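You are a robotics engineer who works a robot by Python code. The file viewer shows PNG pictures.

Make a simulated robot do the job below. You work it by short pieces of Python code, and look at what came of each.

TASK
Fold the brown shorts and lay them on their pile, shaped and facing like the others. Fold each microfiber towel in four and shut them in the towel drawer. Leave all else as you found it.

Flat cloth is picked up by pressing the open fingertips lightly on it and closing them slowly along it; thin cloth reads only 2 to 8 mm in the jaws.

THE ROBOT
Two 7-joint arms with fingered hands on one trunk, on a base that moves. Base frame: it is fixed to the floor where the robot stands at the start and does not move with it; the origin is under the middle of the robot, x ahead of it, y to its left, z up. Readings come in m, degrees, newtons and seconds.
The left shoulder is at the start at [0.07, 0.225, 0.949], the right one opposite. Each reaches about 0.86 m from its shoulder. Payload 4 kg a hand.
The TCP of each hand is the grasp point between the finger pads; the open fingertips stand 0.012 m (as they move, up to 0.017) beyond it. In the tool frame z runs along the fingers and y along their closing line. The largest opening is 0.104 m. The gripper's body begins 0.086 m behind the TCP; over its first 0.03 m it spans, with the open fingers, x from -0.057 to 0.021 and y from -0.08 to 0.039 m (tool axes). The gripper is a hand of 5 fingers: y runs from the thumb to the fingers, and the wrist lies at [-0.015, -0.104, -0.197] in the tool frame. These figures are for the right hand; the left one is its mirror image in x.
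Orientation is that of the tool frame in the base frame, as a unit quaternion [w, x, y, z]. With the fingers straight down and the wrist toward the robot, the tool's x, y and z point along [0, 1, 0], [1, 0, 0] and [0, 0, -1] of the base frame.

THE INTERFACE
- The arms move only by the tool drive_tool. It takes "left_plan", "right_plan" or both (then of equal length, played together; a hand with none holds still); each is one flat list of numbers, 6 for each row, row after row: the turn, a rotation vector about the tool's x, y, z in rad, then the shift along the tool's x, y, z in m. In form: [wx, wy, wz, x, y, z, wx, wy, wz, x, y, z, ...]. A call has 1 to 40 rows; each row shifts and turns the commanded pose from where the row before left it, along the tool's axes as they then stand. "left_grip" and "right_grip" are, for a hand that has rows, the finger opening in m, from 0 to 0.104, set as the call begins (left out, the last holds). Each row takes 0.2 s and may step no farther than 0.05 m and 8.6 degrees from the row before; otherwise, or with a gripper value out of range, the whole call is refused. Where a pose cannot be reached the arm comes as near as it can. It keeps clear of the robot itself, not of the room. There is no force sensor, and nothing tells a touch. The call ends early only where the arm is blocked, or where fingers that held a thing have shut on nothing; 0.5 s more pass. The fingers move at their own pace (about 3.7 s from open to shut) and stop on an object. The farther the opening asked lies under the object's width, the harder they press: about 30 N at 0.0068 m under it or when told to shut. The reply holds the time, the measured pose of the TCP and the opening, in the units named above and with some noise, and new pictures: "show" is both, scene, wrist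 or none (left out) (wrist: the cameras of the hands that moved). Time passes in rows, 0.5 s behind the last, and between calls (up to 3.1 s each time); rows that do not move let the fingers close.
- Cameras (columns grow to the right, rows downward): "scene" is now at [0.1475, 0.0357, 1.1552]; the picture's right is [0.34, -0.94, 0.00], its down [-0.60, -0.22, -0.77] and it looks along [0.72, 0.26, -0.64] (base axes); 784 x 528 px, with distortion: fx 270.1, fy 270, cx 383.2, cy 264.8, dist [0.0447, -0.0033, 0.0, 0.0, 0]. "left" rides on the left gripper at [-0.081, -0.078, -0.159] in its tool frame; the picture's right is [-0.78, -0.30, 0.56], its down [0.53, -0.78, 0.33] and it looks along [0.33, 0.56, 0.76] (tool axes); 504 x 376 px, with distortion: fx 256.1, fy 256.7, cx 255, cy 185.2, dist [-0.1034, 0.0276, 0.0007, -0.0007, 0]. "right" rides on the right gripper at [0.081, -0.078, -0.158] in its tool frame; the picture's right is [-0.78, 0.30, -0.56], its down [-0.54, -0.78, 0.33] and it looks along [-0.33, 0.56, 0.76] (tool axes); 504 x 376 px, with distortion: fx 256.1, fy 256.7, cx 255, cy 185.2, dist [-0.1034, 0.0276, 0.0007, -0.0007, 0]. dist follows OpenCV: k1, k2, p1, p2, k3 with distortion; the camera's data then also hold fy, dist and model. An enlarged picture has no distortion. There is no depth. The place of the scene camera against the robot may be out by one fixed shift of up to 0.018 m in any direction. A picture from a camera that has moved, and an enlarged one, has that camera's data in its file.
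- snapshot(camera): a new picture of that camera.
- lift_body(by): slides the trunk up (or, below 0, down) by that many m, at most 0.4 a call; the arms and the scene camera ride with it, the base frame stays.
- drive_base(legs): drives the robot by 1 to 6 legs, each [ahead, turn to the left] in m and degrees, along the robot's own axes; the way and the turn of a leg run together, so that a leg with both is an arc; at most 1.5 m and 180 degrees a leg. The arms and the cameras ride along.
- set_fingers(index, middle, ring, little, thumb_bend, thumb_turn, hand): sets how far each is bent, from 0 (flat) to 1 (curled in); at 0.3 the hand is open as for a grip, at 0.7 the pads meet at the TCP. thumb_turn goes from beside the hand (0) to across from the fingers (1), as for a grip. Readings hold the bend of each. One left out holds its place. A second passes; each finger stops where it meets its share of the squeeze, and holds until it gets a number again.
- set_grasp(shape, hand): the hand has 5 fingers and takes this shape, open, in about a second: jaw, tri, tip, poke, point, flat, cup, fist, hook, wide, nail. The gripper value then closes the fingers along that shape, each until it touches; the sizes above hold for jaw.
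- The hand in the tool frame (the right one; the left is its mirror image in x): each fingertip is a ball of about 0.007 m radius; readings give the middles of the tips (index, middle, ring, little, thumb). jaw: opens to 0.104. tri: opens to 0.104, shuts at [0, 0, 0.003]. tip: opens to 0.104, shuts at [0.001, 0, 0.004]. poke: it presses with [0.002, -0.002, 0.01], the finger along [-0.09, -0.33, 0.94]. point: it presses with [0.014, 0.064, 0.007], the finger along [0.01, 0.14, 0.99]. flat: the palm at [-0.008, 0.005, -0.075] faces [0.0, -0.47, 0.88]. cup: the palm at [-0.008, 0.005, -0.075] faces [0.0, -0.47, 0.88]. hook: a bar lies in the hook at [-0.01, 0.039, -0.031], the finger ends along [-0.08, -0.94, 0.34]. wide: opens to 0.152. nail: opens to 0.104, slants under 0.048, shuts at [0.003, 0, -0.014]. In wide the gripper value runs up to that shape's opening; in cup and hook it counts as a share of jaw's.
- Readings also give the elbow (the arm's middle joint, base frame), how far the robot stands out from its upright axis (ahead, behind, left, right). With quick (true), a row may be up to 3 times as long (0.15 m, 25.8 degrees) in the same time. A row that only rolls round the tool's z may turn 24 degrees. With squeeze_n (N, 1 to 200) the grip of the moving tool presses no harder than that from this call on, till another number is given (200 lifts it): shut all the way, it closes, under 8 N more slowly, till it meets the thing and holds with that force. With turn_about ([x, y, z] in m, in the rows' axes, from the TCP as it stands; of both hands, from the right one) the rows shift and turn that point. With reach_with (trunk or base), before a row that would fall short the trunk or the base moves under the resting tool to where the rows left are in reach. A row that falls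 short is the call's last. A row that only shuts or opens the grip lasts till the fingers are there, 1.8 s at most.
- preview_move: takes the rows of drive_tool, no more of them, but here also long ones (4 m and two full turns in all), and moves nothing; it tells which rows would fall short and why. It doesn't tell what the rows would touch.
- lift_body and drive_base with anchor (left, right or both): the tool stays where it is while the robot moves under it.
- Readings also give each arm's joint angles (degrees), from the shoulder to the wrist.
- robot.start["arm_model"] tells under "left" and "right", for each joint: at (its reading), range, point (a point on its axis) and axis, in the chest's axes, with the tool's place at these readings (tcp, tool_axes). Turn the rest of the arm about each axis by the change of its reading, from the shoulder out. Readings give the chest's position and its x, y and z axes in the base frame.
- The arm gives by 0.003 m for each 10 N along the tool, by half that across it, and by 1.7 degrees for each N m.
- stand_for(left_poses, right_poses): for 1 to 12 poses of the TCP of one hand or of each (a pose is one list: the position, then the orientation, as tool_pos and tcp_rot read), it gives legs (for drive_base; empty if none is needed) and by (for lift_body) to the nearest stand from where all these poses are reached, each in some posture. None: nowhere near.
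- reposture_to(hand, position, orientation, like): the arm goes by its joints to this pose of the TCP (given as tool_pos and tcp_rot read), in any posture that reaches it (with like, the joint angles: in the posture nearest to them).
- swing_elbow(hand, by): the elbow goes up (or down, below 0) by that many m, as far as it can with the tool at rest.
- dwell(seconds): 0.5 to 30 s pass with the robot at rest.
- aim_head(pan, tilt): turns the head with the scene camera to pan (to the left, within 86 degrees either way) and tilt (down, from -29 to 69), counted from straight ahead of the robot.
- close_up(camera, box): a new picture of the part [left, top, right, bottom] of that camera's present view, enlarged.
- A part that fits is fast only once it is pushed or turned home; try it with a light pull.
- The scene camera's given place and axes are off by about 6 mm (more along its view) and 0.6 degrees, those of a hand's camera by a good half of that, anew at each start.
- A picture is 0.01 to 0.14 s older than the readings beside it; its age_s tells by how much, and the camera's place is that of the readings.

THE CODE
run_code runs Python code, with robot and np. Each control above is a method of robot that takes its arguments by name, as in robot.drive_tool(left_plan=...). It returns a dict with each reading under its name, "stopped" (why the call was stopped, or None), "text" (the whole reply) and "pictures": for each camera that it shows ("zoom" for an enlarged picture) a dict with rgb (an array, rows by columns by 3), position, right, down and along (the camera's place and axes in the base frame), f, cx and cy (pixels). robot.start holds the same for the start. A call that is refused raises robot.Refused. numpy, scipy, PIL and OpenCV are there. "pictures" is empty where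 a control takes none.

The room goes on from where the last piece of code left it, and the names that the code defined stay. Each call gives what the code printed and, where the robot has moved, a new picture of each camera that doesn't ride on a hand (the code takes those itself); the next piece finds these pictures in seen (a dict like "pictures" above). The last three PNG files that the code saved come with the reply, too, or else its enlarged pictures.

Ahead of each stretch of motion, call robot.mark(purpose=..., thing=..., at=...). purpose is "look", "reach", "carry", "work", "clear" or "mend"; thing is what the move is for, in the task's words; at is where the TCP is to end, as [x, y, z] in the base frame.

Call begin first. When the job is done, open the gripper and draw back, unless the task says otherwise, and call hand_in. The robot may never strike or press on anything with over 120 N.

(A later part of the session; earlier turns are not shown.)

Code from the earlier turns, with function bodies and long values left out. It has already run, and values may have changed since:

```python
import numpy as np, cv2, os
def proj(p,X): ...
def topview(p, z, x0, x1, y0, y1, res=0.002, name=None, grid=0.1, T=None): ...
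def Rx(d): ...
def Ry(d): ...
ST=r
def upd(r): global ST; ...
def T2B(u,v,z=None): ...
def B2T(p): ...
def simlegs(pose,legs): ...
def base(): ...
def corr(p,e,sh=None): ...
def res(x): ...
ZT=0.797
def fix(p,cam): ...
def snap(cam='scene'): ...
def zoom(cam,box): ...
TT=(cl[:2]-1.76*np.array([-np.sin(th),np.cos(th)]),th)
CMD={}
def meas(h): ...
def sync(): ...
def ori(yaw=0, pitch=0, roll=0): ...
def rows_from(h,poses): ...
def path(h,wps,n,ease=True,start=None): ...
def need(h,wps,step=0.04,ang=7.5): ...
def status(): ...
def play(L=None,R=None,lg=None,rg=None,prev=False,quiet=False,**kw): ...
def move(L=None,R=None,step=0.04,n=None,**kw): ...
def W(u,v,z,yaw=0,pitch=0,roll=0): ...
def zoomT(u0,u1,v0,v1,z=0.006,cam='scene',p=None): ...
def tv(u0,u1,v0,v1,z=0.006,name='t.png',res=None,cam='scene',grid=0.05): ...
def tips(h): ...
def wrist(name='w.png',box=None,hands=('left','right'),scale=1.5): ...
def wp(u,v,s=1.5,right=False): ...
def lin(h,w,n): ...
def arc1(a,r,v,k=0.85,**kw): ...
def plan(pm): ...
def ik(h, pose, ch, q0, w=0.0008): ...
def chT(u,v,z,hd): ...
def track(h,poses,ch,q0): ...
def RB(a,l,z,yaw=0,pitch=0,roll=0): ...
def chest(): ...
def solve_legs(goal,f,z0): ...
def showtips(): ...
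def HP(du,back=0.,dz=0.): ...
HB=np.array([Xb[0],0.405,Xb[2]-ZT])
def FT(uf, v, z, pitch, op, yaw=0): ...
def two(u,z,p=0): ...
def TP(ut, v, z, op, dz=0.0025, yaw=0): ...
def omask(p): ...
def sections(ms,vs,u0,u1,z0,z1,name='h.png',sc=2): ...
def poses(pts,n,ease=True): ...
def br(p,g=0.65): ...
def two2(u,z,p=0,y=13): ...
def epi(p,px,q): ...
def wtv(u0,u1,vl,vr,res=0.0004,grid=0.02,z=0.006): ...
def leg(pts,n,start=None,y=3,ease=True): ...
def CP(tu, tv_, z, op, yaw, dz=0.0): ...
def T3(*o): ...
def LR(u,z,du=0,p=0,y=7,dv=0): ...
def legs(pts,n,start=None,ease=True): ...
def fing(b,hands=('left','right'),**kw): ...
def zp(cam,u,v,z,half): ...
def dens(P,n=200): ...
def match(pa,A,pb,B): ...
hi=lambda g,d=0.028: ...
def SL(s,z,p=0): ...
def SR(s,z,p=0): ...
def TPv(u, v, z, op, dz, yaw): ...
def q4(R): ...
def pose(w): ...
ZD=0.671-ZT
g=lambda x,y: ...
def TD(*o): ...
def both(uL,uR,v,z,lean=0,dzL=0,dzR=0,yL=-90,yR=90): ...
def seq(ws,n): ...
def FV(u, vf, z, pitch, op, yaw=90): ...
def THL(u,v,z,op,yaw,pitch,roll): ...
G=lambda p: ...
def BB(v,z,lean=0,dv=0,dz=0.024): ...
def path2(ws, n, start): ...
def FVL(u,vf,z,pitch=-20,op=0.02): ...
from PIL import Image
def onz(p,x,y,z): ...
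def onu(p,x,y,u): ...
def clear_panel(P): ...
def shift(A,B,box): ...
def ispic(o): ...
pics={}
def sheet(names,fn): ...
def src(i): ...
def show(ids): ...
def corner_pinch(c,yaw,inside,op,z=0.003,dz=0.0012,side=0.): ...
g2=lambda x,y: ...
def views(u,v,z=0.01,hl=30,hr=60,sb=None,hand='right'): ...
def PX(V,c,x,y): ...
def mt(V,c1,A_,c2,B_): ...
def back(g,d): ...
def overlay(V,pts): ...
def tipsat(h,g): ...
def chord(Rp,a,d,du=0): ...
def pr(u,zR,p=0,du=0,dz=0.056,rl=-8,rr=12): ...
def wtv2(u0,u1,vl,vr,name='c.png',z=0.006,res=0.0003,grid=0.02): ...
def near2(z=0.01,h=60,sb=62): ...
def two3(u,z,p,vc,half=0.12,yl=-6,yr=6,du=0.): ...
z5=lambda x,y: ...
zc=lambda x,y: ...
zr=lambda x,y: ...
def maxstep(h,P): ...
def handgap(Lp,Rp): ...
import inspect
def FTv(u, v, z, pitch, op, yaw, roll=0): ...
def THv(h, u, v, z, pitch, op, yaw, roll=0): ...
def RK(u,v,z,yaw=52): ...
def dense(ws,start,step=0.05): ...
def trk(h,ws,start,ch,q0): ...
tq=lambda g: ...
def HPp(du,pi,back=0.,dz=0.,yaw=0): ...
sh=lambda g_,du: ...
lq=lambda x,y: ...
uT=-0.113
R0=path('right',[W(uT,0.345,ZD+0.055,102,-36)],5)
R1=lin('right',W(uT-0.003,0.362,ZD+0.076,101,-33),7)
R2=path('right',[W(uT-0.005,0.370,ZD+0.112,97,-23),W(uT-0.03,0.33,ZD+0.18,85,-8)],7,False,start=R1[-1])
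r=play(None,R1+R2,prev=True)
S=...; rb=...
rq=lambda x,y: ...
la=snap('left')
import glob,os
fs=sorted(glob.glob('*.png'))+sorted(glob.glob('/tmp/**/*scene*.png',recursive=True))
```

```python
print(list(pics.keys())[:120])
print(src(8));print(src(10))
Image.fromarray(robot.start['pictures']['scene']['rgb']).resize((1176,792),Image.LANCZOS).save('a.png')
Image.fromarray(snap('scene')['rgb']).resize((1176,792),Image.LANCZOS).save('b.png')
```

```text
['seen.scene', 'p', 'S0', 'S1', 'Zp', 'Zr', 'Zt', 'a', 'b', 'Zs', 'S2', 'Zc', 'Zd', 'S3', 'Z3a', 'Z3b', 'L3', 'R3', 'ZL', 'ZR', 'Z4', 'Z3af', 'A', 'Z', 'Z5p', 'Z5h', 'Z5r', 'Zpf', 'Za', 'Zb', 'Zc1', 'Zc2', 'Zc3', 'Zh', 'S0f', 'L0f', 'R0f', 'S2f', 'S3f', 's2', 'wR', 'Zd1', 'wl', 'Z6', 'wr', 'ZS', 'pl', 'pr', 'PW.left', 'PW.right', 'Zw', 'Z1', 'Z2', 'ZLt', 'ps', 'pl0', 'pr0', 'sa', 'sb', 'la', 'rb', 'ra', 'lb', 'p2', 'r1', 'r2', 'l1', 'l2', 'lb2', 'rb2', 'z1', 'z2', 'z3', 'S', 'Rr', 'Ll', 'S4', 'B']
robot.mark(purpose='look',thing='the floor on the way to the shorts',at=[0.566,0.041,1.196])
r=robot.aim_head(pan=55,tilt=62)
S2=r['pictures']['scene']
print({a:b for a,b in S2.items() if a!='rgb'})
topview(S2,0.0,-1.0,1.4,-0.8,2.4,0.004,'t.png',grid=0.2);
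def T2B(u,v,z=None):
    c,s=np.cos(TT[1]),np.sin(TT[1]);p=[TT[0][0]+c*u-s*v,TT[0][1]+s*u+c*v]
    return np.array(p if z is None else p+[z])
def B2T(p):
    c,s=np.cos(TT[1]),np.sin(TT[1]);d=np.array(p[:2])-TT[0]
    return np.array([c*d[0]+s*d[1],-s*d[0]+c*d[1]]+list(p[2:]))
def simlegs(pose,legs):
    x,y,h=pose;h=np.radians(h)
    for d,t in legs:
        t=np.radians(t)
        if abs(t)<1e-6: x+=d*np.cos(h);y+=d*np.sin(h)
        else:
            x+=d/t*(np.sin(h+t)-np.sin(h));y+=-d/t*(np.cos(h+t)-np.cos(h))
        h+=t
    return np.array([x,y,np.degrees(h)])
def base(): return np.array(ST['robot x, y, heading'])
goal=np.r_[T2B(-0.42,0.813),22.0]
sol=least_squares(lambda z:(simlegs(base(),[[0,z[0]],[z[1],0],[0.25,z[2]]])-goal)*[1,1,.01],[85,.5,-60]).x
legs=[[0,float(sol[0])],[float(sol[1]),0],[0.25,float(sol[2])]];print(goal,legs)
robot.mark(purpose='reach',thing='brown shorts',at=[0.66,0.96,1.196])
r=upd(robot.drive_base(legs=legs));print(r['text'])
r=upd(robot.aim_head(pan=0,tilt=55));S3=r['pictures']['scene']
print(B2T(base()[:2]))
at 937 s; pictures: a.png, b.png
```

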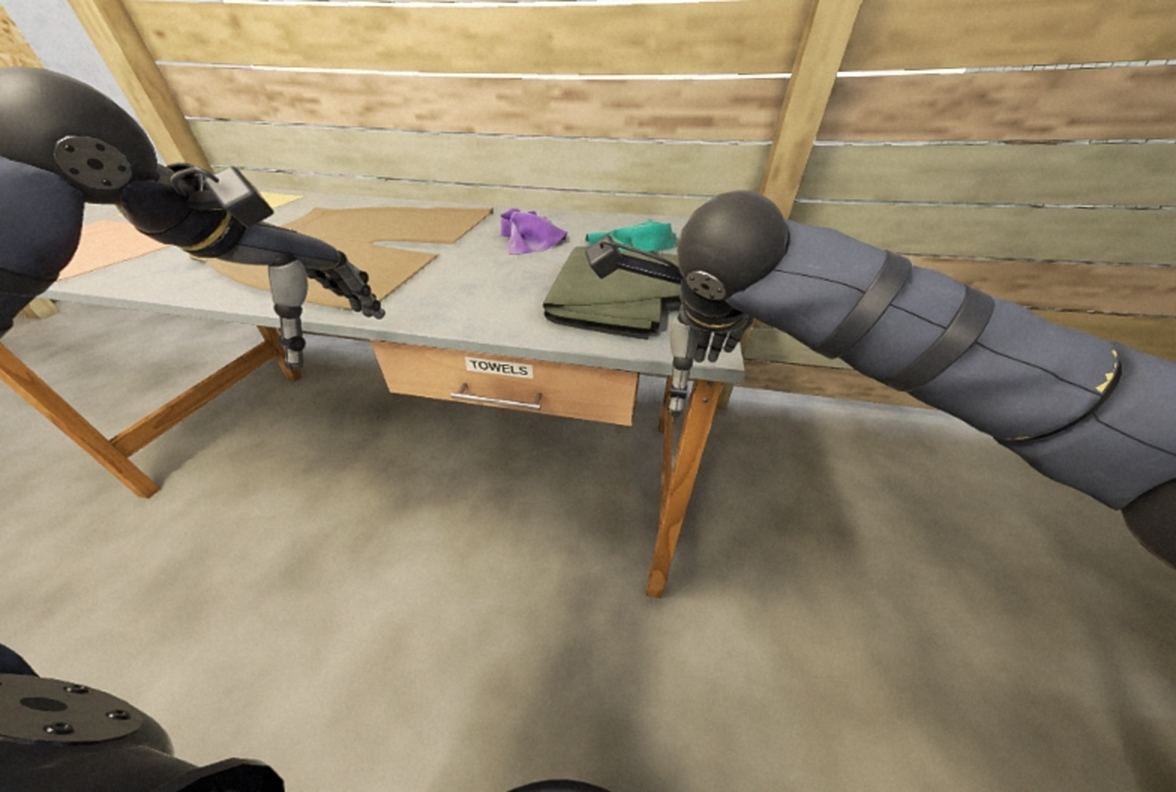

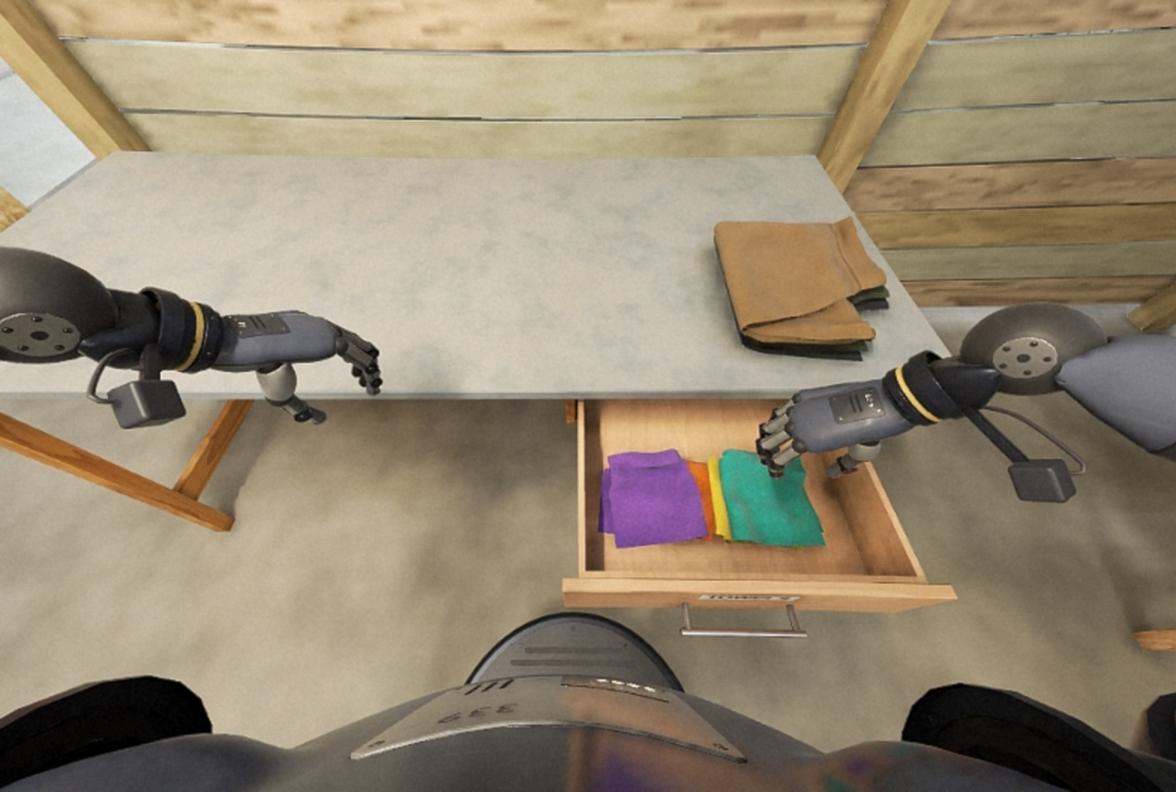

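```python
zP=0.703-ZT
Rw=[W(-0.25,0.265,0.045,65,8),W(-0.325,0.235,0.0,45,24),W(-0.318,0.235,zP+0.008,35,35)]
Rw2=[W(-0.20,0.235,zP,22,48),W(-0.10,0.235,zP,15,55),W(0.003,0.235,zP,15,55)]
ch=chT(-0.491,0.615,1.14,0.4)
q=trk('right',Rw+Rw2,CMD['right'],ch,ST['right_joint angles'])
n=need('right',Rw);R1=path('right',Rw,n);R2=path('right',Rw2,20,start=R1[-1]);print(n)
r=play(None,R1+R2,prev=True)
ids=[i for i in range(230,300) if '0.703' in src(i)];print(ids);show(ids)
```

```text
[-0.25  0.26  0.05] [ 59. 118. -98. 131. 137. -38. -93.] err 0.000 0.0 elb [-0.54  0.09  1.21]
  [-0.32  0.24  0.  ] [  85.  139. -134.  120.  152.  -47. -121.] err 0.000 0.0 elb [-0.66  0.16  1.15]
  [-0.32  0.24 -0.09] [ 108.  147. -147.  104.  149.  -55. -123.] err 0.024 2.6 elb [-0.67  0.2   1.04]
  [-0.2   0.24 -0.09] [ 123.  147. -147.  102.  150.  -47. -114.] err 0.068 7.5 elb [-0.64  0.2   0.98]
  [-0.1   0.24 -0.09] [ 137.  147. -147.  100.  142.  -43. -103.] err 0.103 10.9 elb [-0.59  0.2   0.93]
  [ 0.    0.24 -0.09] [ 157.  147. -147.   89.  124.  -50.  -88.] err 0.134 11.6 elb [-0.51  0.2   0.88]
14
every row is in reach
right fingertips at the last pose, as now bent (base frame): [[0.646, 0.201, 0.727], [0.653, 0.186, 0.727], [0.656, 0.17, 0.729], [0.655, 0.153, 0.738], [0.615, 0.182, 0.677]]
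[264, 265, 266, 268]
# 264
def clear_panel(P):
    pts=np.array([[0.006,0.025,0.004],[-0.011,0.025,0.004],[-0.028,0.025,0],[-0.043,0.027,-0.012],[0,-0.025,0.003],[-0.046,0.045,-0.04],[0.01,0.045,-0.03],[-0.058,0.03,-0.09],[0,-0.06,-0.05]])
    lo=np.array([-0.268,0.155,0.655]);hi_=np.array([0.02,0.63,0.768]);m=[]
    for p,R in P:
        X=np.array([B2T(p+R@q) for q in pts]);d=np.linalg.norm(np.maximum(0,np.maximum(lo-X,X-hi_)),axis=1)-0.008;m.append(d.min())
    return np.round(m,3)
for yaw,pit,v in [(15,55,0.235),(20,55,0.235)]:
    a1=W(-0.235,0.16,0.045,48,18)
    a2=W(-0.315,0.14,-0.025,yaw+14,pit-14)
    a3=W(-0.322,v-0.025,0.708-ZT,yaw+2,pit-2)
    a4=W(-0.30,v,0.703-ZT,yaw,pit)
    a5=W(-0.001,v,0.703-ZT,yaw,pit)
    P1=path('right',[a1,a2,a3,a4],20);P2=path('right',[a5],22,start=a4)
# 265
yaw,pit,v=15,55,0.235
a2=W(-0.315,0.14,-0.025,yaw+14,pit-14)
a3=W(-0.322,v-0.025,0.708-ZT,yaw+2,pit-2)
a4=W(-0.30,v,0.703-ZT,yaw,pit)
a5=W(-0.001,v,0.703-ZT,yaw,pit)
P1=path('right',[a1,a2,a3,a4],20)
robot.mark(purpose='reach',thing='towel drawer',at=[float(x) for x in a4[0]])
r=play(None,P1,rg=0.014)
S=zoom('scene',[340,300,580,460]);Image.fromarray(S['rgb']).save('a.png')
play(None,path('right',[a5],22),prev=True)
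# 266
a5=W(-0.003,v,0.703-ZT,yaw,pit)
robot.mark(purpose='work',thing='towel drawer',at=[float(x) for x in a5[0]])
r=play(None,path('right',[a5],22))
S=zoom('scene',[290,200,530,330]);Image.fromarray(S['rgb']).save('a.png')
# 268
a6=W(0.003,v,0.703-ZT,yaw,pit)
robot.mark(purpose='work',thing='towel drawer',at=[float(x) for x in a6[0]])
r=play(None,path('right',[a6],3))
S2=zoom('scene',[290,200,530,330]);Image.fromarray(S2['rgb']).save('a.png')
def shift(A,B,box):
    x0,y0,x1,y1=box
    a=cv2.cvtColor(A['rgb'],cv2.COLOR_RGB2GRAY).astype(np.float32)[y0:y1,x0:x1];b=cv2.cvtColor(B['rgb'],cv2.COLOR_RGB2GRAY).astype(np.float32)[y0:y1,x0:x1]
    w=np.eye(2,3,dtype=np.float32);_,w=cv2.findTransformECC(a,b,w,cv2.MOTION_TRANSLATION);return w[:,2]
at 937 s; pictures: scene
```

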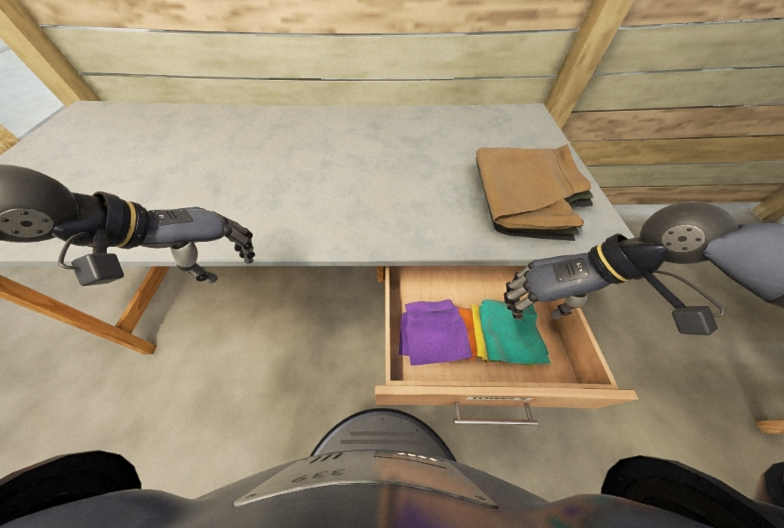

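```python
print(onz(snap('scene'),765,425,0.0))
cands={'A':[W(-0.16,0.25,0.05,45,12),W(-0.23,0.205,0.04,15,36),W(-0.322,0.20,-0.005,8,50),W(-0.325,0.225,-0.075,10,54),W(-0.30,0.235,zP,12,55)],
'B':[W(-0.15,0.26,0.05,40,15),W(-0.22,0.23,0.04,5,42),W(-0.322,0.22,-0.005,0,54),W(-0.325,0.232,-0.075,0,55),W(-0.30,0.235,zP,0,55)]}
for nm,Rw in cands.items():
    print(nm);yw=12 if nm=='A' else 0
    q=trk('right',Rw+[W(-0.15,0.235,zP,yw,55),W(0.003,0.235,zP,yw,55)],CMD['right'],ch,ST['right_joint angles'])
    n=need('right',Rw);R1=path('right',Rw,n);R2=path('right',[W(0.003,0.235,zP,yw,55)],40-n,start=R1[-1]);print(n,clear_panel(R1))
    r=play(None,R1+R2,prev=True)
```

```text
[-0.2064 -0.893   0.    ]
A
  [-0.16  0.25  0.05] [ 61. 111. -95. 126. 138. -23. -76.] err 0.000 0.0 elb [-0.5   0.07  1.19]
  [-0.23  0.2   0.04] [  99.  147. -136.  126.  164.  -25. -116.] err 0.003 0.5 elb [-0.68  0.2   1.09]
  [-0.32  0.2  -0.01] [ 107.  147. -141.  106.  164.  -47. -121.] err 0.064 17.5 elb [-0.67  0.2   1.05]
  [-0.32  0.23 -0.07] [ 113.  147. -147.   96.  164.  -57. -127.] err 0.071 19.4 elb [-0.66  0.2   1.02]
  [-0.3   0.24 -0.09] [ 114.  147. -147.   98.  164.  -55. -127.] err 0.082 17.6 elb [-0.66  0.2   1.02]
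  [-0.15  0.24 -0.09] [ 127.  147. -147.  104.  155.  -39. -114.] err 0.097 14.7 elb [-0.63  0.2   0.96]
  [ 0.    0.24 -0.09] [ 154.  147. -147.   93.  124.  -45.  -87.] err 0.137 12.3 elb [-0.52  0.2   0.89]
25 [0.068 0.068 0.069 0.069 0.07  0.07  0.069 0.068 0.066 0.064 0.061 0.058
 0.055 0.052 0.048 0.043 0.034 0.046 0.045 0.035 0.03  0.03  0.029 0.018
 0.004]
every row is in reach
right fingertips at the last pose, as now bent (base frame): [[0.646, 0.201, 0.726], [0.652, 0.185, 0.726], [0.655, 0.169, 0.729], [0.652, 0.152, 0.738], [0.615, 0.183, 0.677]]
B
  [-0.15  0.26  0.05] [ 64. 110. -99. 128. 139. -16. -74.] err 0.000 0.0 elb [-0.51  0.07  1.18]
  [-0.22  0.23  0.04] [ 104.  147. -141.  133.  164.  -10. -116.] err 0.027 6.4 elb [-0.68  0.2   1.06]
  [-0.32  0.22 -0.01] [ 106.  147. -142.  114.  164.  -34. -119.] err 0.089 24.0 elb [-0.67  0.2   1.05]
  [-0.32  0.23 -0.07] [ 111.  147. -147.  103.  164.  -43. -123.] err 0.089 26.0 elb [-0.67  0.2   1.03]
  [-0.3   0.24 -0.09] [ 112.  147. -147.  104.  164.  -40. -123.] err 0.094 24.4 elb [-0.66  0.2   1.02]
  [-0.15  0.24 -0.09] [ 121.  147. -147.  112.  164.  -25. -120.] err 0.111 21.1 elb [-0.64  0.2   0.98]
  [ 0.    0.24 -0.09] [ 147.  147. -147.  103.  119.  -29.  -78.] err 0.151 14.9 elb [-0.55  0.2   0.9 ]
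27 [0.068 0.068 0.069 0.069 0.07  0.07  0.07  0.068 0.066 0.064 0.062 0.06
 0.057 0.055 0.051 0.048 0.044 0.04  0.031 0.044 0.049 0.039 0.031 0.032
 0.031 0.021 0.006]
every row is in reach
right fingertips at the last pose, as now bent (base frame): [[0.649, 0.196, 0.726], [0.651, 0.18, 0.726], [0.65, 0.163, 0.729], [0.644, 0.147, 0.738], [0.614, 0.185, 0.677]]
at 937 s; pictures: scene
```

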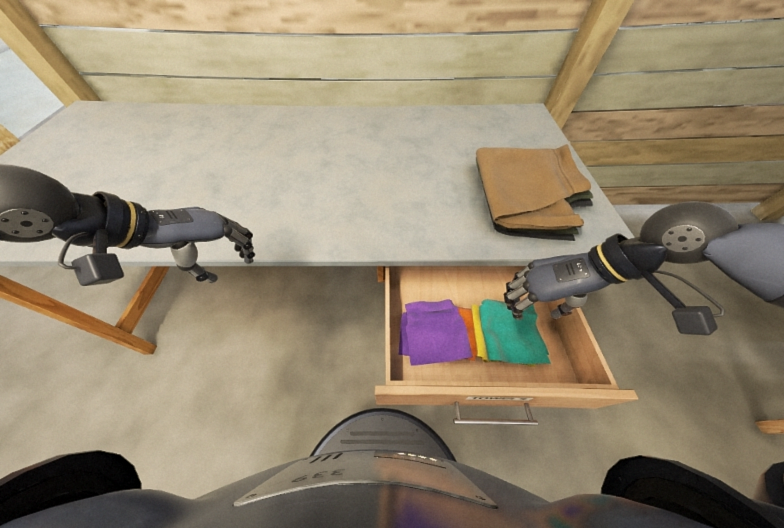

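```python
cands={'C':[W(-0.11,0.29,0.06,40,10),W(-0.13,0.28,0.045,0,32),W(-0.24,0.25,0.03,0,52),W(-0.325,0.235,-0.015,0,55),W(-0.325,0.235,-0.078,0,55),W(-0.30,0.235,zP,0,55)],
'D':[W(-0.12,0.30,0.05,45,8),W(-0.15,0.28,0.035,5,28),W(-0.25,0.25,0.025,0,48),W(-0.325,0.235,-0.015,0,55),W(-0.325,0.235,-0.078,0,55),W(-0.30,0.235,zP,0,55)]}
for nm,Rw in cands.items():
    print(nm)
    q=trk('right',Rw+[W(-0.15,0.235,zP,0,55),W(0.003,0.235,zP,0,55)],CMD['right'],ch,ST['right_joint angles'])
    n=need('right',Rw);R1=path('right',Rw,n);R2=path('right',[W(0.003,0.235,zP,0,55)],40-n,start=R1[-1]);print(n,clear_panel(R1))
    r=play(None,R1+R2,prev=True)
```

```text
C
  [-0.11  0.29  0.06] [ 43. 102. -73. 129. 100. -17. -26.] err 0.000 0.0 elb [-0.45  0.06  1.18]
  [-0.13  0.28  0.05] [  91.  106. -147.  142.  -48.  -47.  112.] err 0.000 0.0 elb [-0.5   0.07  1.12]
  [-0.24  0.25  0.03] [  48.   90. -147.  128.  -94.  -96.  142.] err 0.000 0.0 elb [-0.42  0.06  1.12]
  [-0.32  0.24 -0.02] [   4.   78. -119.  112. -100. -115.  144.] err 0.000 0.0 elb [-0.42  0.07  1.05]
  [-0.32  0.24 -0.08] [   1.   68. -114.   99.  -94. -115.  149.] err 0.000 0.0 elb [-0.42  0.09  1.  ]
  [-0.3   0.24 -0.09] [   4.   67. -113.   97.  -92. -112.  150.] err 0.000 0.0 elb [-0.42  0.09  0.99]
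  [-0.15  0.24 -0.09] [  19.   69. -106.   99.  -84.  -91.  151.] err 0.000 0.0 elb [-0.38  0.09  1.01]
  [ 0.    0.24 -0.09] [ 32.  63. -99.  88. -76. -72. 153.] err 0.000 0.0 elb [-0.33  0.11  1.  ]
34 [0.069 0.07  0.071 0.072 0.073 0.074 0.075 0.076 0.076 0.076 0.075 0.075
 0.074 0.072 0.07  0.067 0.063 0.059 0.055 0.051 0.046 0.041 0.035 0.028
 0.026 0.042 0.047 0.041 0.033 0.031 0.031 0.031 0.021 0.006]
every row is in reach
right fingertips at the last pose, as now bent (base frame): [[0.649, 0.196, 0.726], [0.651, 0.179, 0.726], [0.651, 0.163, 0.728], [0.645, 0.147, 0.738], [0.614, 0.185, 0.677]]
D
  [-0.12  0.3   0.05] [ 43. 100. -73. 129. 101. -20. -31.] err 0.000 0.0 elb [-0.44  0.06  1.17]
  [-0.15  0.28  0.04] [  95.  116. -147.  142.  -43.  -31.  102.] err 0.000 0.0 elb [-0.55  0.09  1.11]
  [-0.25  0.25  0.03] [  48.   93. -147.  129.  -94.  -92.  142.] err 0.000 0.0 elb [-0.43  0.06  1.13]
  [-0.32  0.24 -0.02] [   4.   78. -119.  112. -100. -115.  144.] err 0.000 0.0 elb [-0.42  0.07  1.05]
  [-0.32  0.24 -0.08] [   1.   68. -114.   99.  -94. -115.  149.] err 0.000 0.0 elb [-0.42  0.09  1.  ]
  [-0.3   0.24 -0.09] [   4.   67. -113.   97.  -92. -112.  150.] err 0.000 0.0 elb [-0.42  0.09  0.99]
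  [-0.15  0.24 -0.09] [  19.   69. -106.   99.  -84.  -91.  151.] err 0.000 0.0 elb [-0.38  0.09  1.01]
  [ 0.    0.24 -0.09] [ 32.  63. -99.  88. -76. -72. 153.] err 0.000 0.0 elb [-0.33  0.11  1.  ]
28 [0.068 0.068 0.069 0.069 0.069 0.069 0.07  0.069 0.067 0.065 0.063 0.06
 0.056 0.052 0.048 0.043 0.039 0.034 0.029 0.024 0.037 0.046 0.04  0.032
 0.031 0.031 0.023 0.006]
every row is in reach
right fingertips at the last pose, as now bent (base frame): [[0.648, 0.197, 0.726], [0.651, 0.18, 0.726], [0.65, 0.164, 0.728], [0.644, 0.148, 0.738], [0.614, 0.186, 0.677]]
at 937 s; pictures: scene
```

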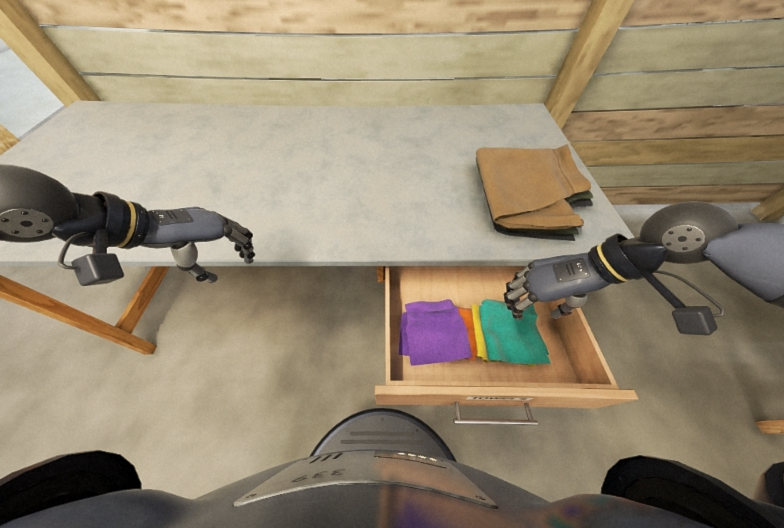

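```python
Rw=[W(-0.12,0.30,0.052,45,8),W(-0.15,0.28,0.04,6,28),W(-0.25,0.25,0.03,3,48),W(-0.325,0.235,-0.012,8,55),W(-0.325,0.235,-0.078,13,55),W(-0.303,0.235,zP,15,55)]
n=need('right',Rw);R1=path('right',Rw,n);print(n,clear_panel(R1).min())
a5=W(-0.002,0.235,zP,15,55)
r=play(None,R1+path('right',[a5],40-n,False,start=R1[-1]),prev=True)
if 'every row is in reach' in r['text']:
    robot.mark(purpose='reach',thing='towel drawer',at=[float(x) for x in R1[-1][0]])
    r=play(None,R1,rg=0.014)
    if not r['stopped']:
        r=play(None,path('right',[a5],24),prev=True)
        if 'every row is in reach' in r['text']:
            robot.mark(purpose='work',thing='push the towel drawer shut',at=[float(x) for x in a5[0]])
            play(None,path('right',[a5],24));showtips()
    S=zoomT(-0.08,0.05,0.12,0.66,-0.08,'scene');Image.fromarray(S['rgb']).save('b.png')
    rb=snap('right');Image.fromarray(rb['rgb']).resize((1008,752),Image.LANCZOS).save('a.png')
```

```text
28 0.006
every row is in reach
right fingertips at the last pose, as now bent (base frame): [[0.641, 0.2, 0.726], [0.647, 0.185, 0.726], [0.651, 0.169, 0.729], [0.649, 0.152, 0.738], [0.61, 0.181, 0.677]]
left T [-0.0942  0.8798  0.9269] err [ 0.0007 -0.0001 -0.0002] ang 0.1 open 0.0471 bend [0.52, 0.52, 0.52, 0.52, 0.5, 1.0] q [63.5, 87.7, -66.4, 133.2, 86.9, -51.5, 0.3] elb [-0.3906  1.17    1.133 ]
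right T [-0.3026  0.2344  0.7041] err [ 0.0004 -0.0006  0.0011] ang 0.3 open 0.0149 bend [0.65, 0.64, 0.64, 0.64, 0.64, 1.0] q [8.4, 70.9, -117.4, 91.3, -102.7, -105.7, 156.5] elb [-0.4096  0.0845  1.015 ]
t 943.4 stopped None base [-0.4907  0.6153  1.1399] hdg 0.4
every row is in reach
right fingertips at the last pose, as now bent (base frame): [[0.632, 0.197, 0.713], [0.639, 0.181, 0.713], [0.643, 0.165, 0.716], [0.641, 0.148, 0.725], [0.619, 0.184, 0.69]]
left T [-0.0944  0.8799  0.9269] err [ 0.0005 -0.0001 -0.0002] ang 0.1 open 0.0471 bend [0.52, 0.52, 0.52, 0.52, 0.5, 1.0] q [63.6, 87.7, -66.3, 133.2, 87.1, -51.7, 0.3] elb [-0.3906  1.17    1.132 ]
right T [-0.0023  0.2345  0.7041] err [-0.0003 -0.0005  0.0011] ang 0.3 open 0.0152 bend [0.65, 0.65, 0.64, 0.64, 0.64, 1.0] q [36.0, 65.6, -102.7, 81.8, -94.1, -66.2, 169.8] elb [-0.3318  0.0987  1.012 ]
t 948.7 stopped None base [-0.4908  0.6153  1.1389] hdg 0.4
left [[-0.0772  0.8546  0.1192]
 [-0.065   0.866   0.1189]
 [-0.0542  0.8774  0.1224]
 [-0.1157  0.9013  0.121 ]] [[-0.0058, 0.03, 0.0037], [0.0109, 0.0306, 0.004], [0.0266, 0.0302, 0.0006], [0.0415, 0.0332, -0.0122], [0.0002, -0.0302, 0.0019]]
right [[ 0.0076  0.243  -0.0912]
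 [ 0.011   0.227  -0.0902]
 [ 0.0134  0.2105 -0.0881]
 [-0.0084  0.233  -0.1143]] [[0.0056, 0.0139, 0.0046], [-0.0107, 0.0142, 0.0033], [-0.0272, 0.0149, 0.0005], [-0.0427, 0.0169, -0.0108], [0.0, -0.0154, 0.0032]]
at 949 s; pictures: scene, b.png, a.png
```

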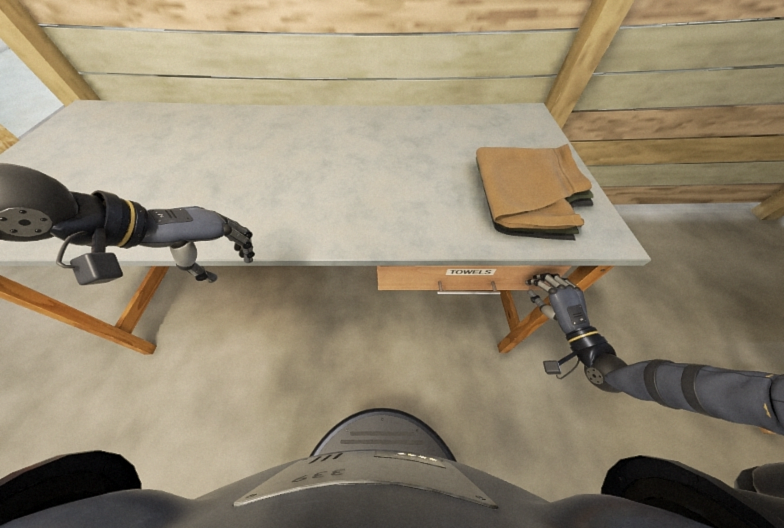

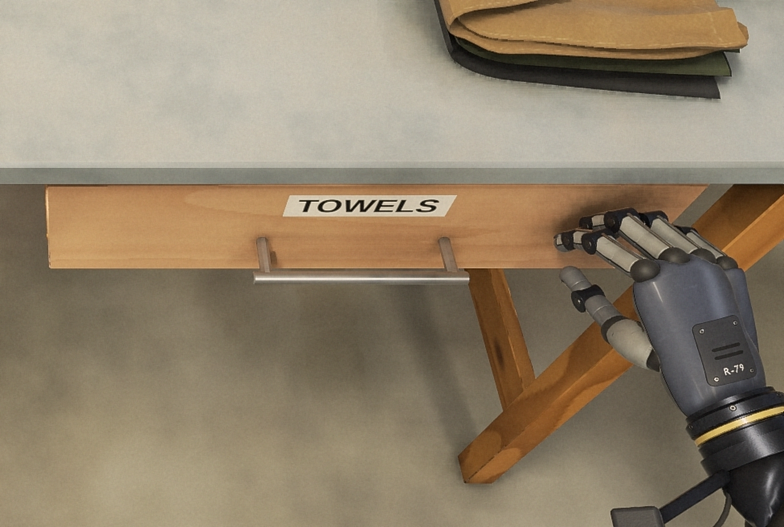

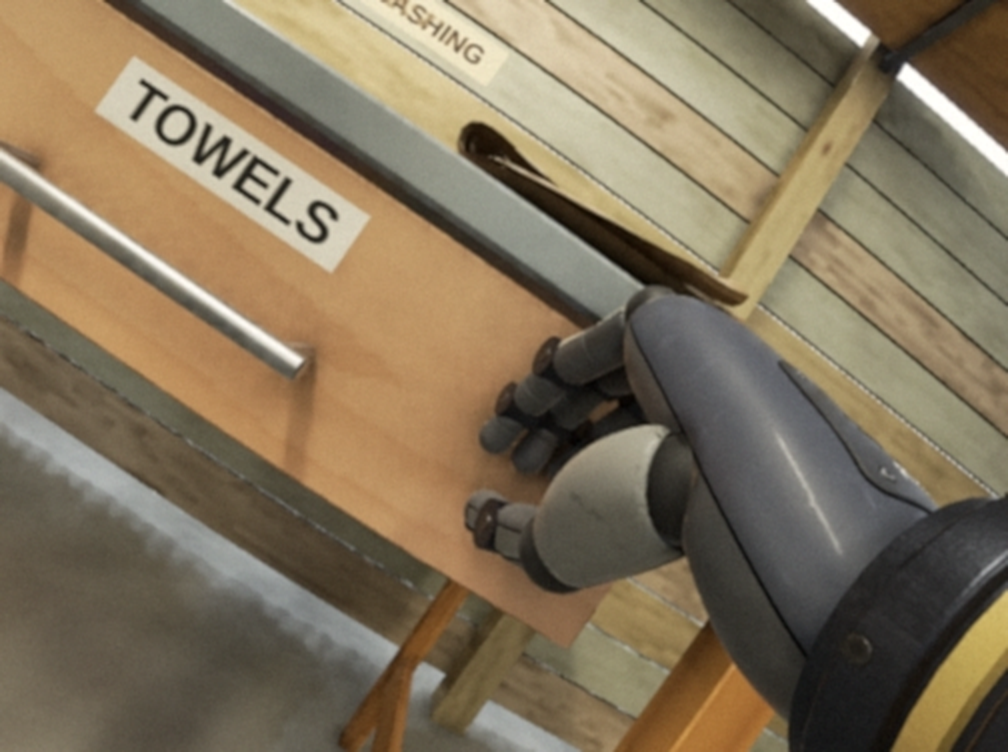

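```python
S=zoomT(-0.06,0.04,0.28,0.51,HB[2],'scene');Image.fromarray(S['rgb']).save('b.png')
rb=zp('right',HB[0],0.33,HB[2],40);Image.fromarray(rb['rgb']).resize((1008,752),Image.LANCZOS).save('a.png')
for v in (0.317,0.476): print(proj(rb,T2B(HB[0],v,ZT+HB[2]))*2,proj(S,T2B(HB[0],v,ZT+HB[2])),proj(S,T2B(HB[0]-0.005,v,ZT+HB[2])))
```

```text
[[669.8302 474.5471]] [[630.7373 272.4009]] [[634.4353 286.3855]]
[[-1220.1535  -751.8436]] [[124.2295 268.3803]] [[125.8539 282.3136]]
at 949 s; pictures: b.png, a.png
```

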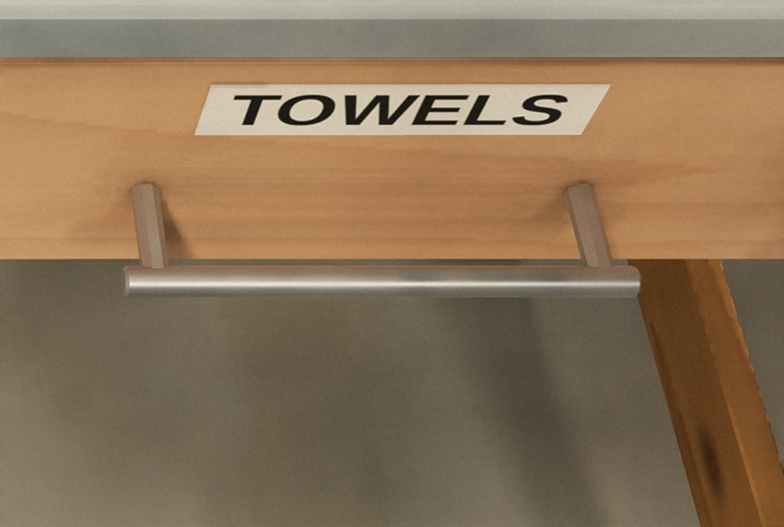

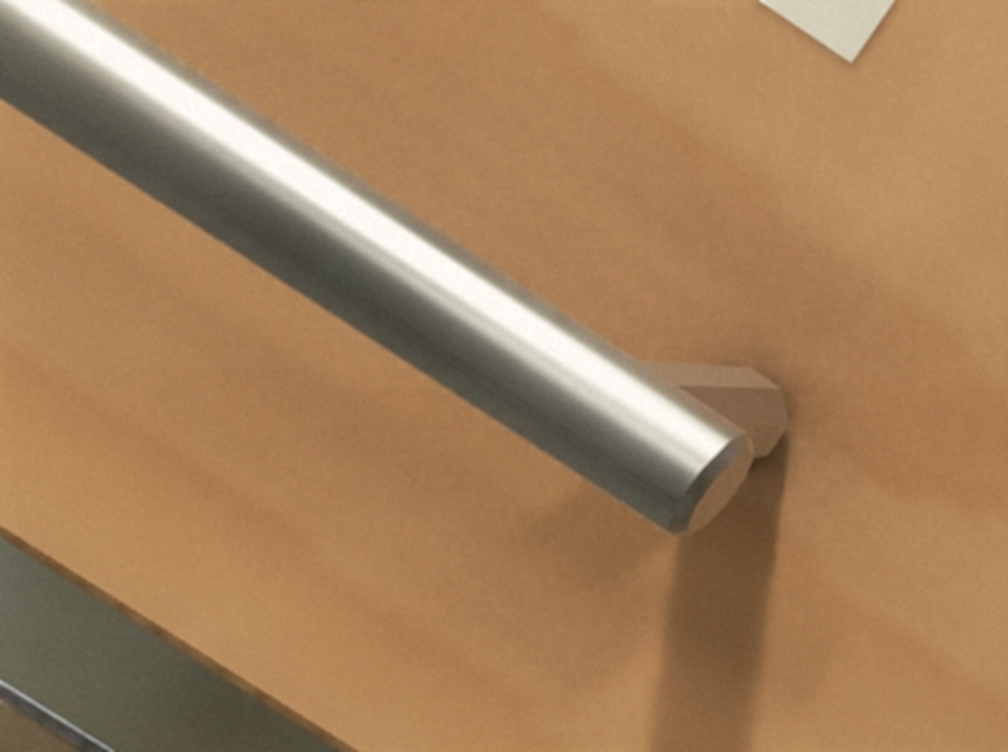

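```python
S0_=S
a6=W(0.0035,0.235,zP,15,55)
r=play(None,path('right',[a6],3),prev=True)
if 'every row is in reach' in r['text']:
    play(None,path('right',[a6],3));showtips()
S=zoomT(-0.06,0.04,0.28,0.51,HB[2],'scene');Image.fromarray(S['rgb']).save('b.png')
for v in (0.317,0.476): print(proj(S,T2B(HB[0],v,ZT+HB[2])))
print(shift(S0_,S,(180,75,640,145)),shift(S0_,S,(100,5,700,45)))
```

```text
every row is in reach
right fingertips at the last pose, as now bent (base frame): [[0.638, 0.197, 0.713], [0.645, 0.182, 0.713], [0.649, 0.166, 0.716], [0.647, 0.149, 0.724], [0.624, 0.185, 0.69]]
left T [-0.0945  0.8799  0.9269] err [ 0.0004 -0.0001 -0.0002] ang 0.1 open 0.0471 bend [0.52, 0.52, 0.52, 0.52, 0.5, 1.0] q [63.6, 87.7, -66.3, 133.2, 87.1, -51.7, 0.3] elb [-0.3906  1.17    1.132 ]
right T [0.0035 0.2344 0.7042] err [ 0.     -0.0006  0.0012] ang 0.2 open 0.0152 bend [0.65, 0.65, 0.65, 0.64, 0.64, 1.0] q [36.4, 65.2, -102.5, 81.1, -94.1, -65.6, 170.2] elb [-0.3296  0.0993  1.011 ]
t 949.8 stopped None base [-0.4908  0.6153  1.1389] hdg 0.4
left [[-0.0773  0.8546  0.1192]
 [-0.0651  0.866   0.1189]
 [-0.0543  0.8774  0.1224]
 [-0.1158  0.9013  0.121 ]] [[-0.0058, 0.03, 0.0037], [0.0109, 0.0306, 0.004], [0.0266, 0.0302, 0.0006], [0.0415, 0.0332, -0.0122], [0.0002, -0.0302, 0.0019]]
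right [[ 0.0134  0.2428 -0.0911]
 [ 0.0168  0.2269 -0.0901]
 [ 0.0193  0.2104 -0.0879]
 [-0.0025  0.2328 -0.1142]] [[0.0056, 0.0139, 0.0046], [-0.0107, 0.0142, 0.0033], [-0.0272, 0.0149, 0.0005], [-0.0427, 0.0169, -0.0108], [0.0, -0.0154, 0.0032]]
[[631.1604 272.1691]]
[[124.6778 268.1492]]
[ -3.0271 -14.41  ] [0.0137 0.0229]
at 950 s; pictures: scene, b.png
```

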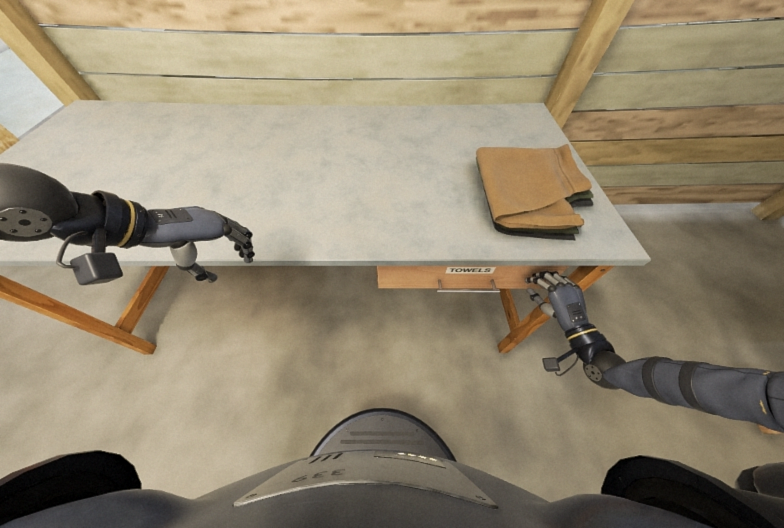

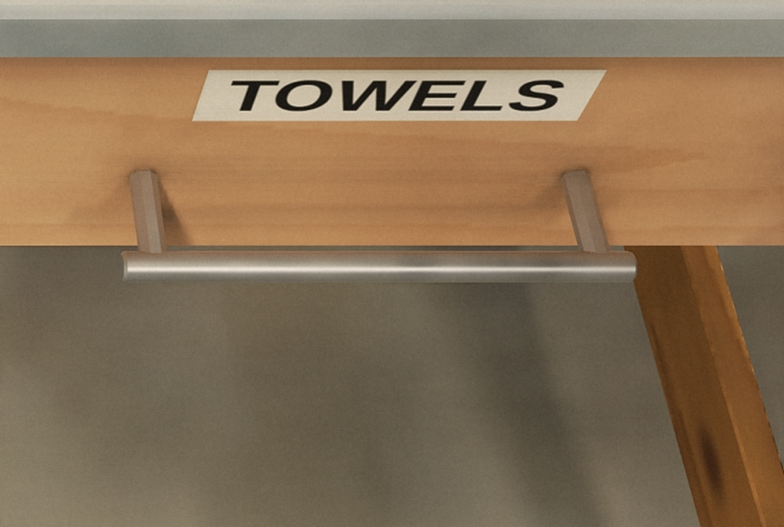

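```python
S0_=S
a7=W(0.0068,0.235,zP,15,55)
r=play(None,path('right',[a7],2),prev=True)
if 'every row is in reach' in r['text']:
    play(None,path('right',[a7],2));showtips()
S=zoomT(-0.06,0.04,0.28,0.51,HB[2],'scene');Image.fromarray(S['rgb']).save('b.png')
print(shift(S0_,S,(180,65,640,135)),shift(S0_,S,(100,5,700,45)))
```

```text
every row is in reach
right fingertips at the last pose, as now bent (base frame): [[0.641, 0.198, 0.713], [0.648, 0.182, 0.713], [0.652, 0.167, 0.716], [0.65, 0.149, 0.724], [0.628, 0.186, 0.69]]
left T [-0.0949  0.8798  0.9272] err [-0.     -0.0001  0.0001] ang 0.1 open 0.0471 bend [0.52, 0.52, 0.52, 0.52, 0.5, 1.0] q [63.6, 87.7, -66.3, 133.2, 87.1, -51.7, 0.3] elb [-0.3906  1.17    1.132 ]
right T [0.0045 0.2346 0.7045] err [-0.0023 -0.0004  0.0015] ang 0.1 open 0.0152 bend [0.65, 0.65, 0.65, 0.64, 0.64, 1.0] q [36.4, 65.0, -102.4, 80.9, -94.1, -65.5, 170.1] elb [-0.3295  0.1003  1.01  ]
t 950.5 stopped None base [-0.4916  0.6155  1.1389] hdg 0.4
left [[-0.0778  0.8545  0.1195]
 [-0.0656  0.8659  0.1193]
 [-0.0548  0.8773  0.1227]
 [-0.1161  0.9013  0.1212]] [[-0.0058, 0.03, 0.0037], [0.0109, 0.0306, 0.004], [0.0266, 0.0302, 0.0006], [0.0415, 0.0332, -0.0122], [0.0002, -0.0302, 0.0019]]
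right [[ 0.0144  0.243  -0.0908]
 [ 0.0173  0.2263 -0.0906]
 [ 0.0188  0.2102 -0.0873]
 [-0.0016  0.233  -0.1139]] [[0.0056, 0.0139, 0.0046], [-0.0113, 0.0132, 0.0033], [-0.0272, 0.0144, -0.0008], [-0.0427, 0.0169, -0.0108], [0.0, -0.0154, 0.0032]]
[-1.0089  1.9349] [-0.0382  2.8853]
at 951 s; pictures: scene, b.png
```

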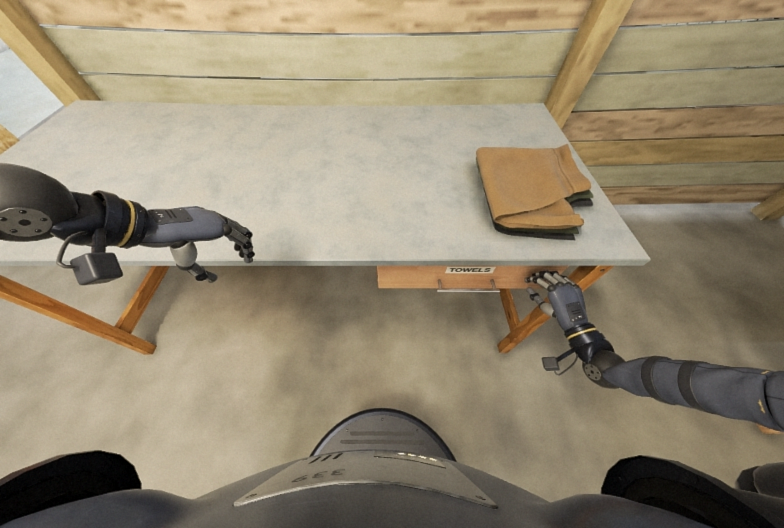

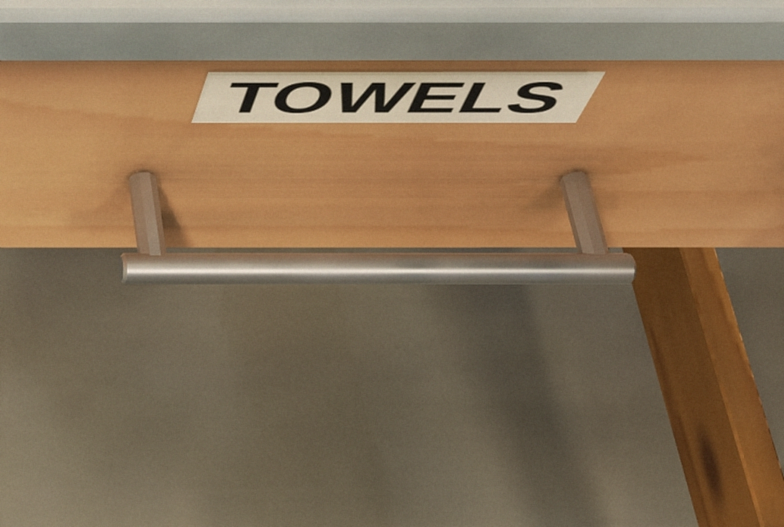

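```python
Rw=[W(-0.05,0.233,zP,14,55),W(-0.18,0.22,zP+0.02,10,50)];Lw=[W(-0.16,0.99,0.11,-45,0)]
n=14
Lp=path('left',Lw,n);Rp=path('right',Rw,n)
r=play(Lp,Rp,prev=True)
if 'every row is in reach' in r['text']:
    robot.mark(purpose='clear',thing='towel drawer',at=[float(x) for x in Rp[-1][0]])
    play(Lp,Rp,lg=0.09,rg=0.09)
S=zoomT(-0.06,0.04,0.28,0.51,HB[2],'scene');print(shift(S0_,S,(180,65,640,135)),shift(S0_,S,(100,5,700,45)))
Z=zoomT(0.05,0.45,0.0,0.42,0.05,'scene');Image.fromarray(Z['rgb']).save('b.png')
Z2_=zoomT(-0.08,0.05,0.12,0.66,-0.08,'scene');Image.fromarray(Z2_['rgb']).save('a.png')
tv(0.05,0.47,0.0,0.42,z=0.06,grid=0.05)
```

```text
every row is in reach
left fingertips at the last pose, as now bent (base frame): [[0.382, 0.889, 0.903], [0.392, 0.903, 0.903], [0.401, 0.915, 0.907], [0.413, 0.926, 0.919], [0.336, 0.93, 0.905]]
right fingertips at the last pose, as now bent (base frame): [[0.46, 0.156, 0.732], [0.465, 0.139, 0.731], [0.468, 0.123, 0.735], [0.465, 0.107, 0.745], [0.444, 0.144, 0.71]]
left T [-0.1592  0.99    0.9071] err [0.0008 0.     0.0001] ang 0.2 open 0.0893 bend [0.35, 0.35, 0.35, 0.37, 0.36, 0.98] q [61.3, 111.3, -76.2, 129.7, 112.3, -41.4, -38.3] elb [-0.5099  1.1548  1.193 ]
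right T [-0.1792  0.2192  0.7238] err [ 0.0008 -0.0008  0.0008] ang 0.1 open 0.0902 bend [0.35, 0.35, 0.35, 0.38, 0.35, 0.98] q [22.0, 79.8, -110.1, 102.4, -93.9, -82.8, 158.4] elb [-0.3966  0.0696  1.066 ]
t 953.8 stopped None base [-0.4906  0.6154  1.1395] hdg 0.4
[-0.5122 -0.1609] [1.2709 1.3609]
at 954 s; pictures: scene, b.png, a.png, t.png
```

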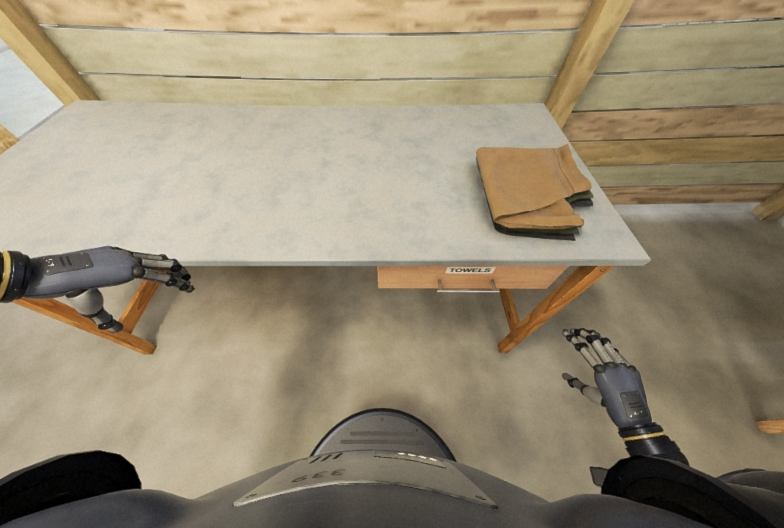

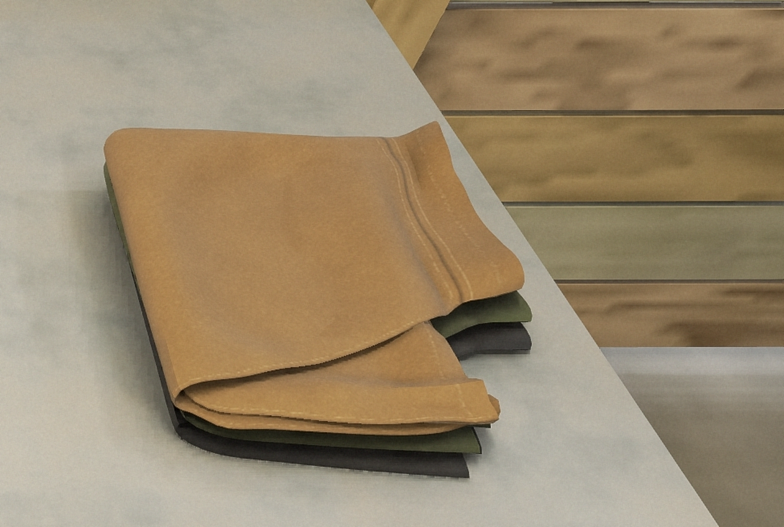

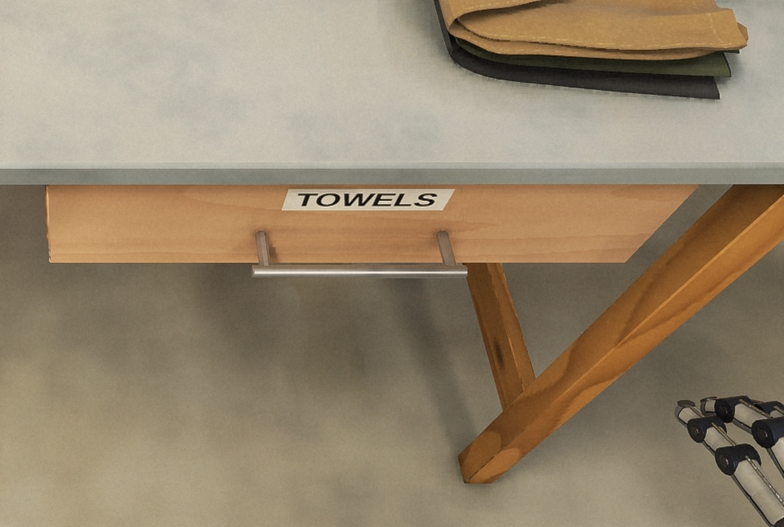

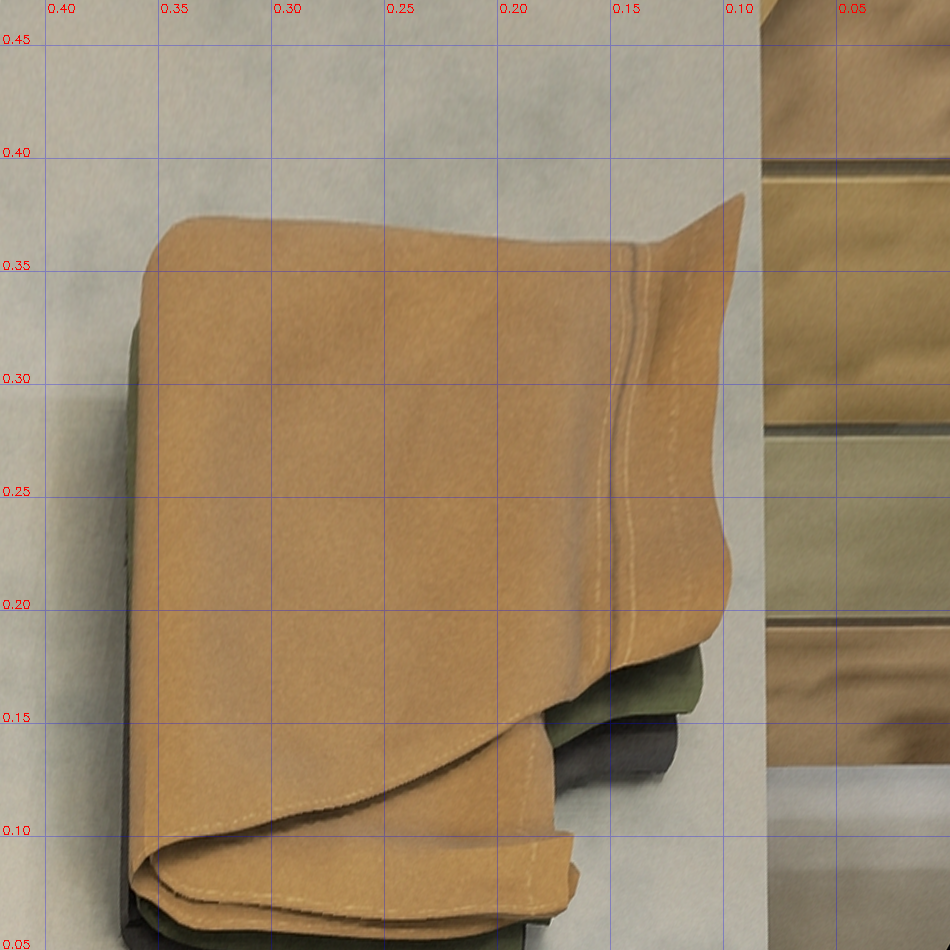

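```python
P0=pics['S0f'] if 'S0f' in pics else pics['S0']
print('start',onz(P0,(645+.5)/1.5-.5,(338+.5)/1.5-.5,ZT+0.003),'now',onz(Z,469,477,ZT+0.003))
topview(P0,ZT+0.01,0.05,0.47,0.0,0.42,0.0007,'a.png',T=TT,grid=0.05)
topview(Z,ZT+0.01,0.05,0.47,0.0,0.42,0.0007,'b.png',T=TT,grid=0.05)
Image.fromarray(np.hstack([np.array(Image.open('a.png').convert('RGB')),np.array(Image.open('b.png').convert('RGB'))])).save('c.png');os.remove('a.png');os.remove('b.png')
```

```text
start [0.0733 0.1586 0.8   ] now [0.0703 0.1543 0.8   ]
at 954 s; pictures: c.png
```

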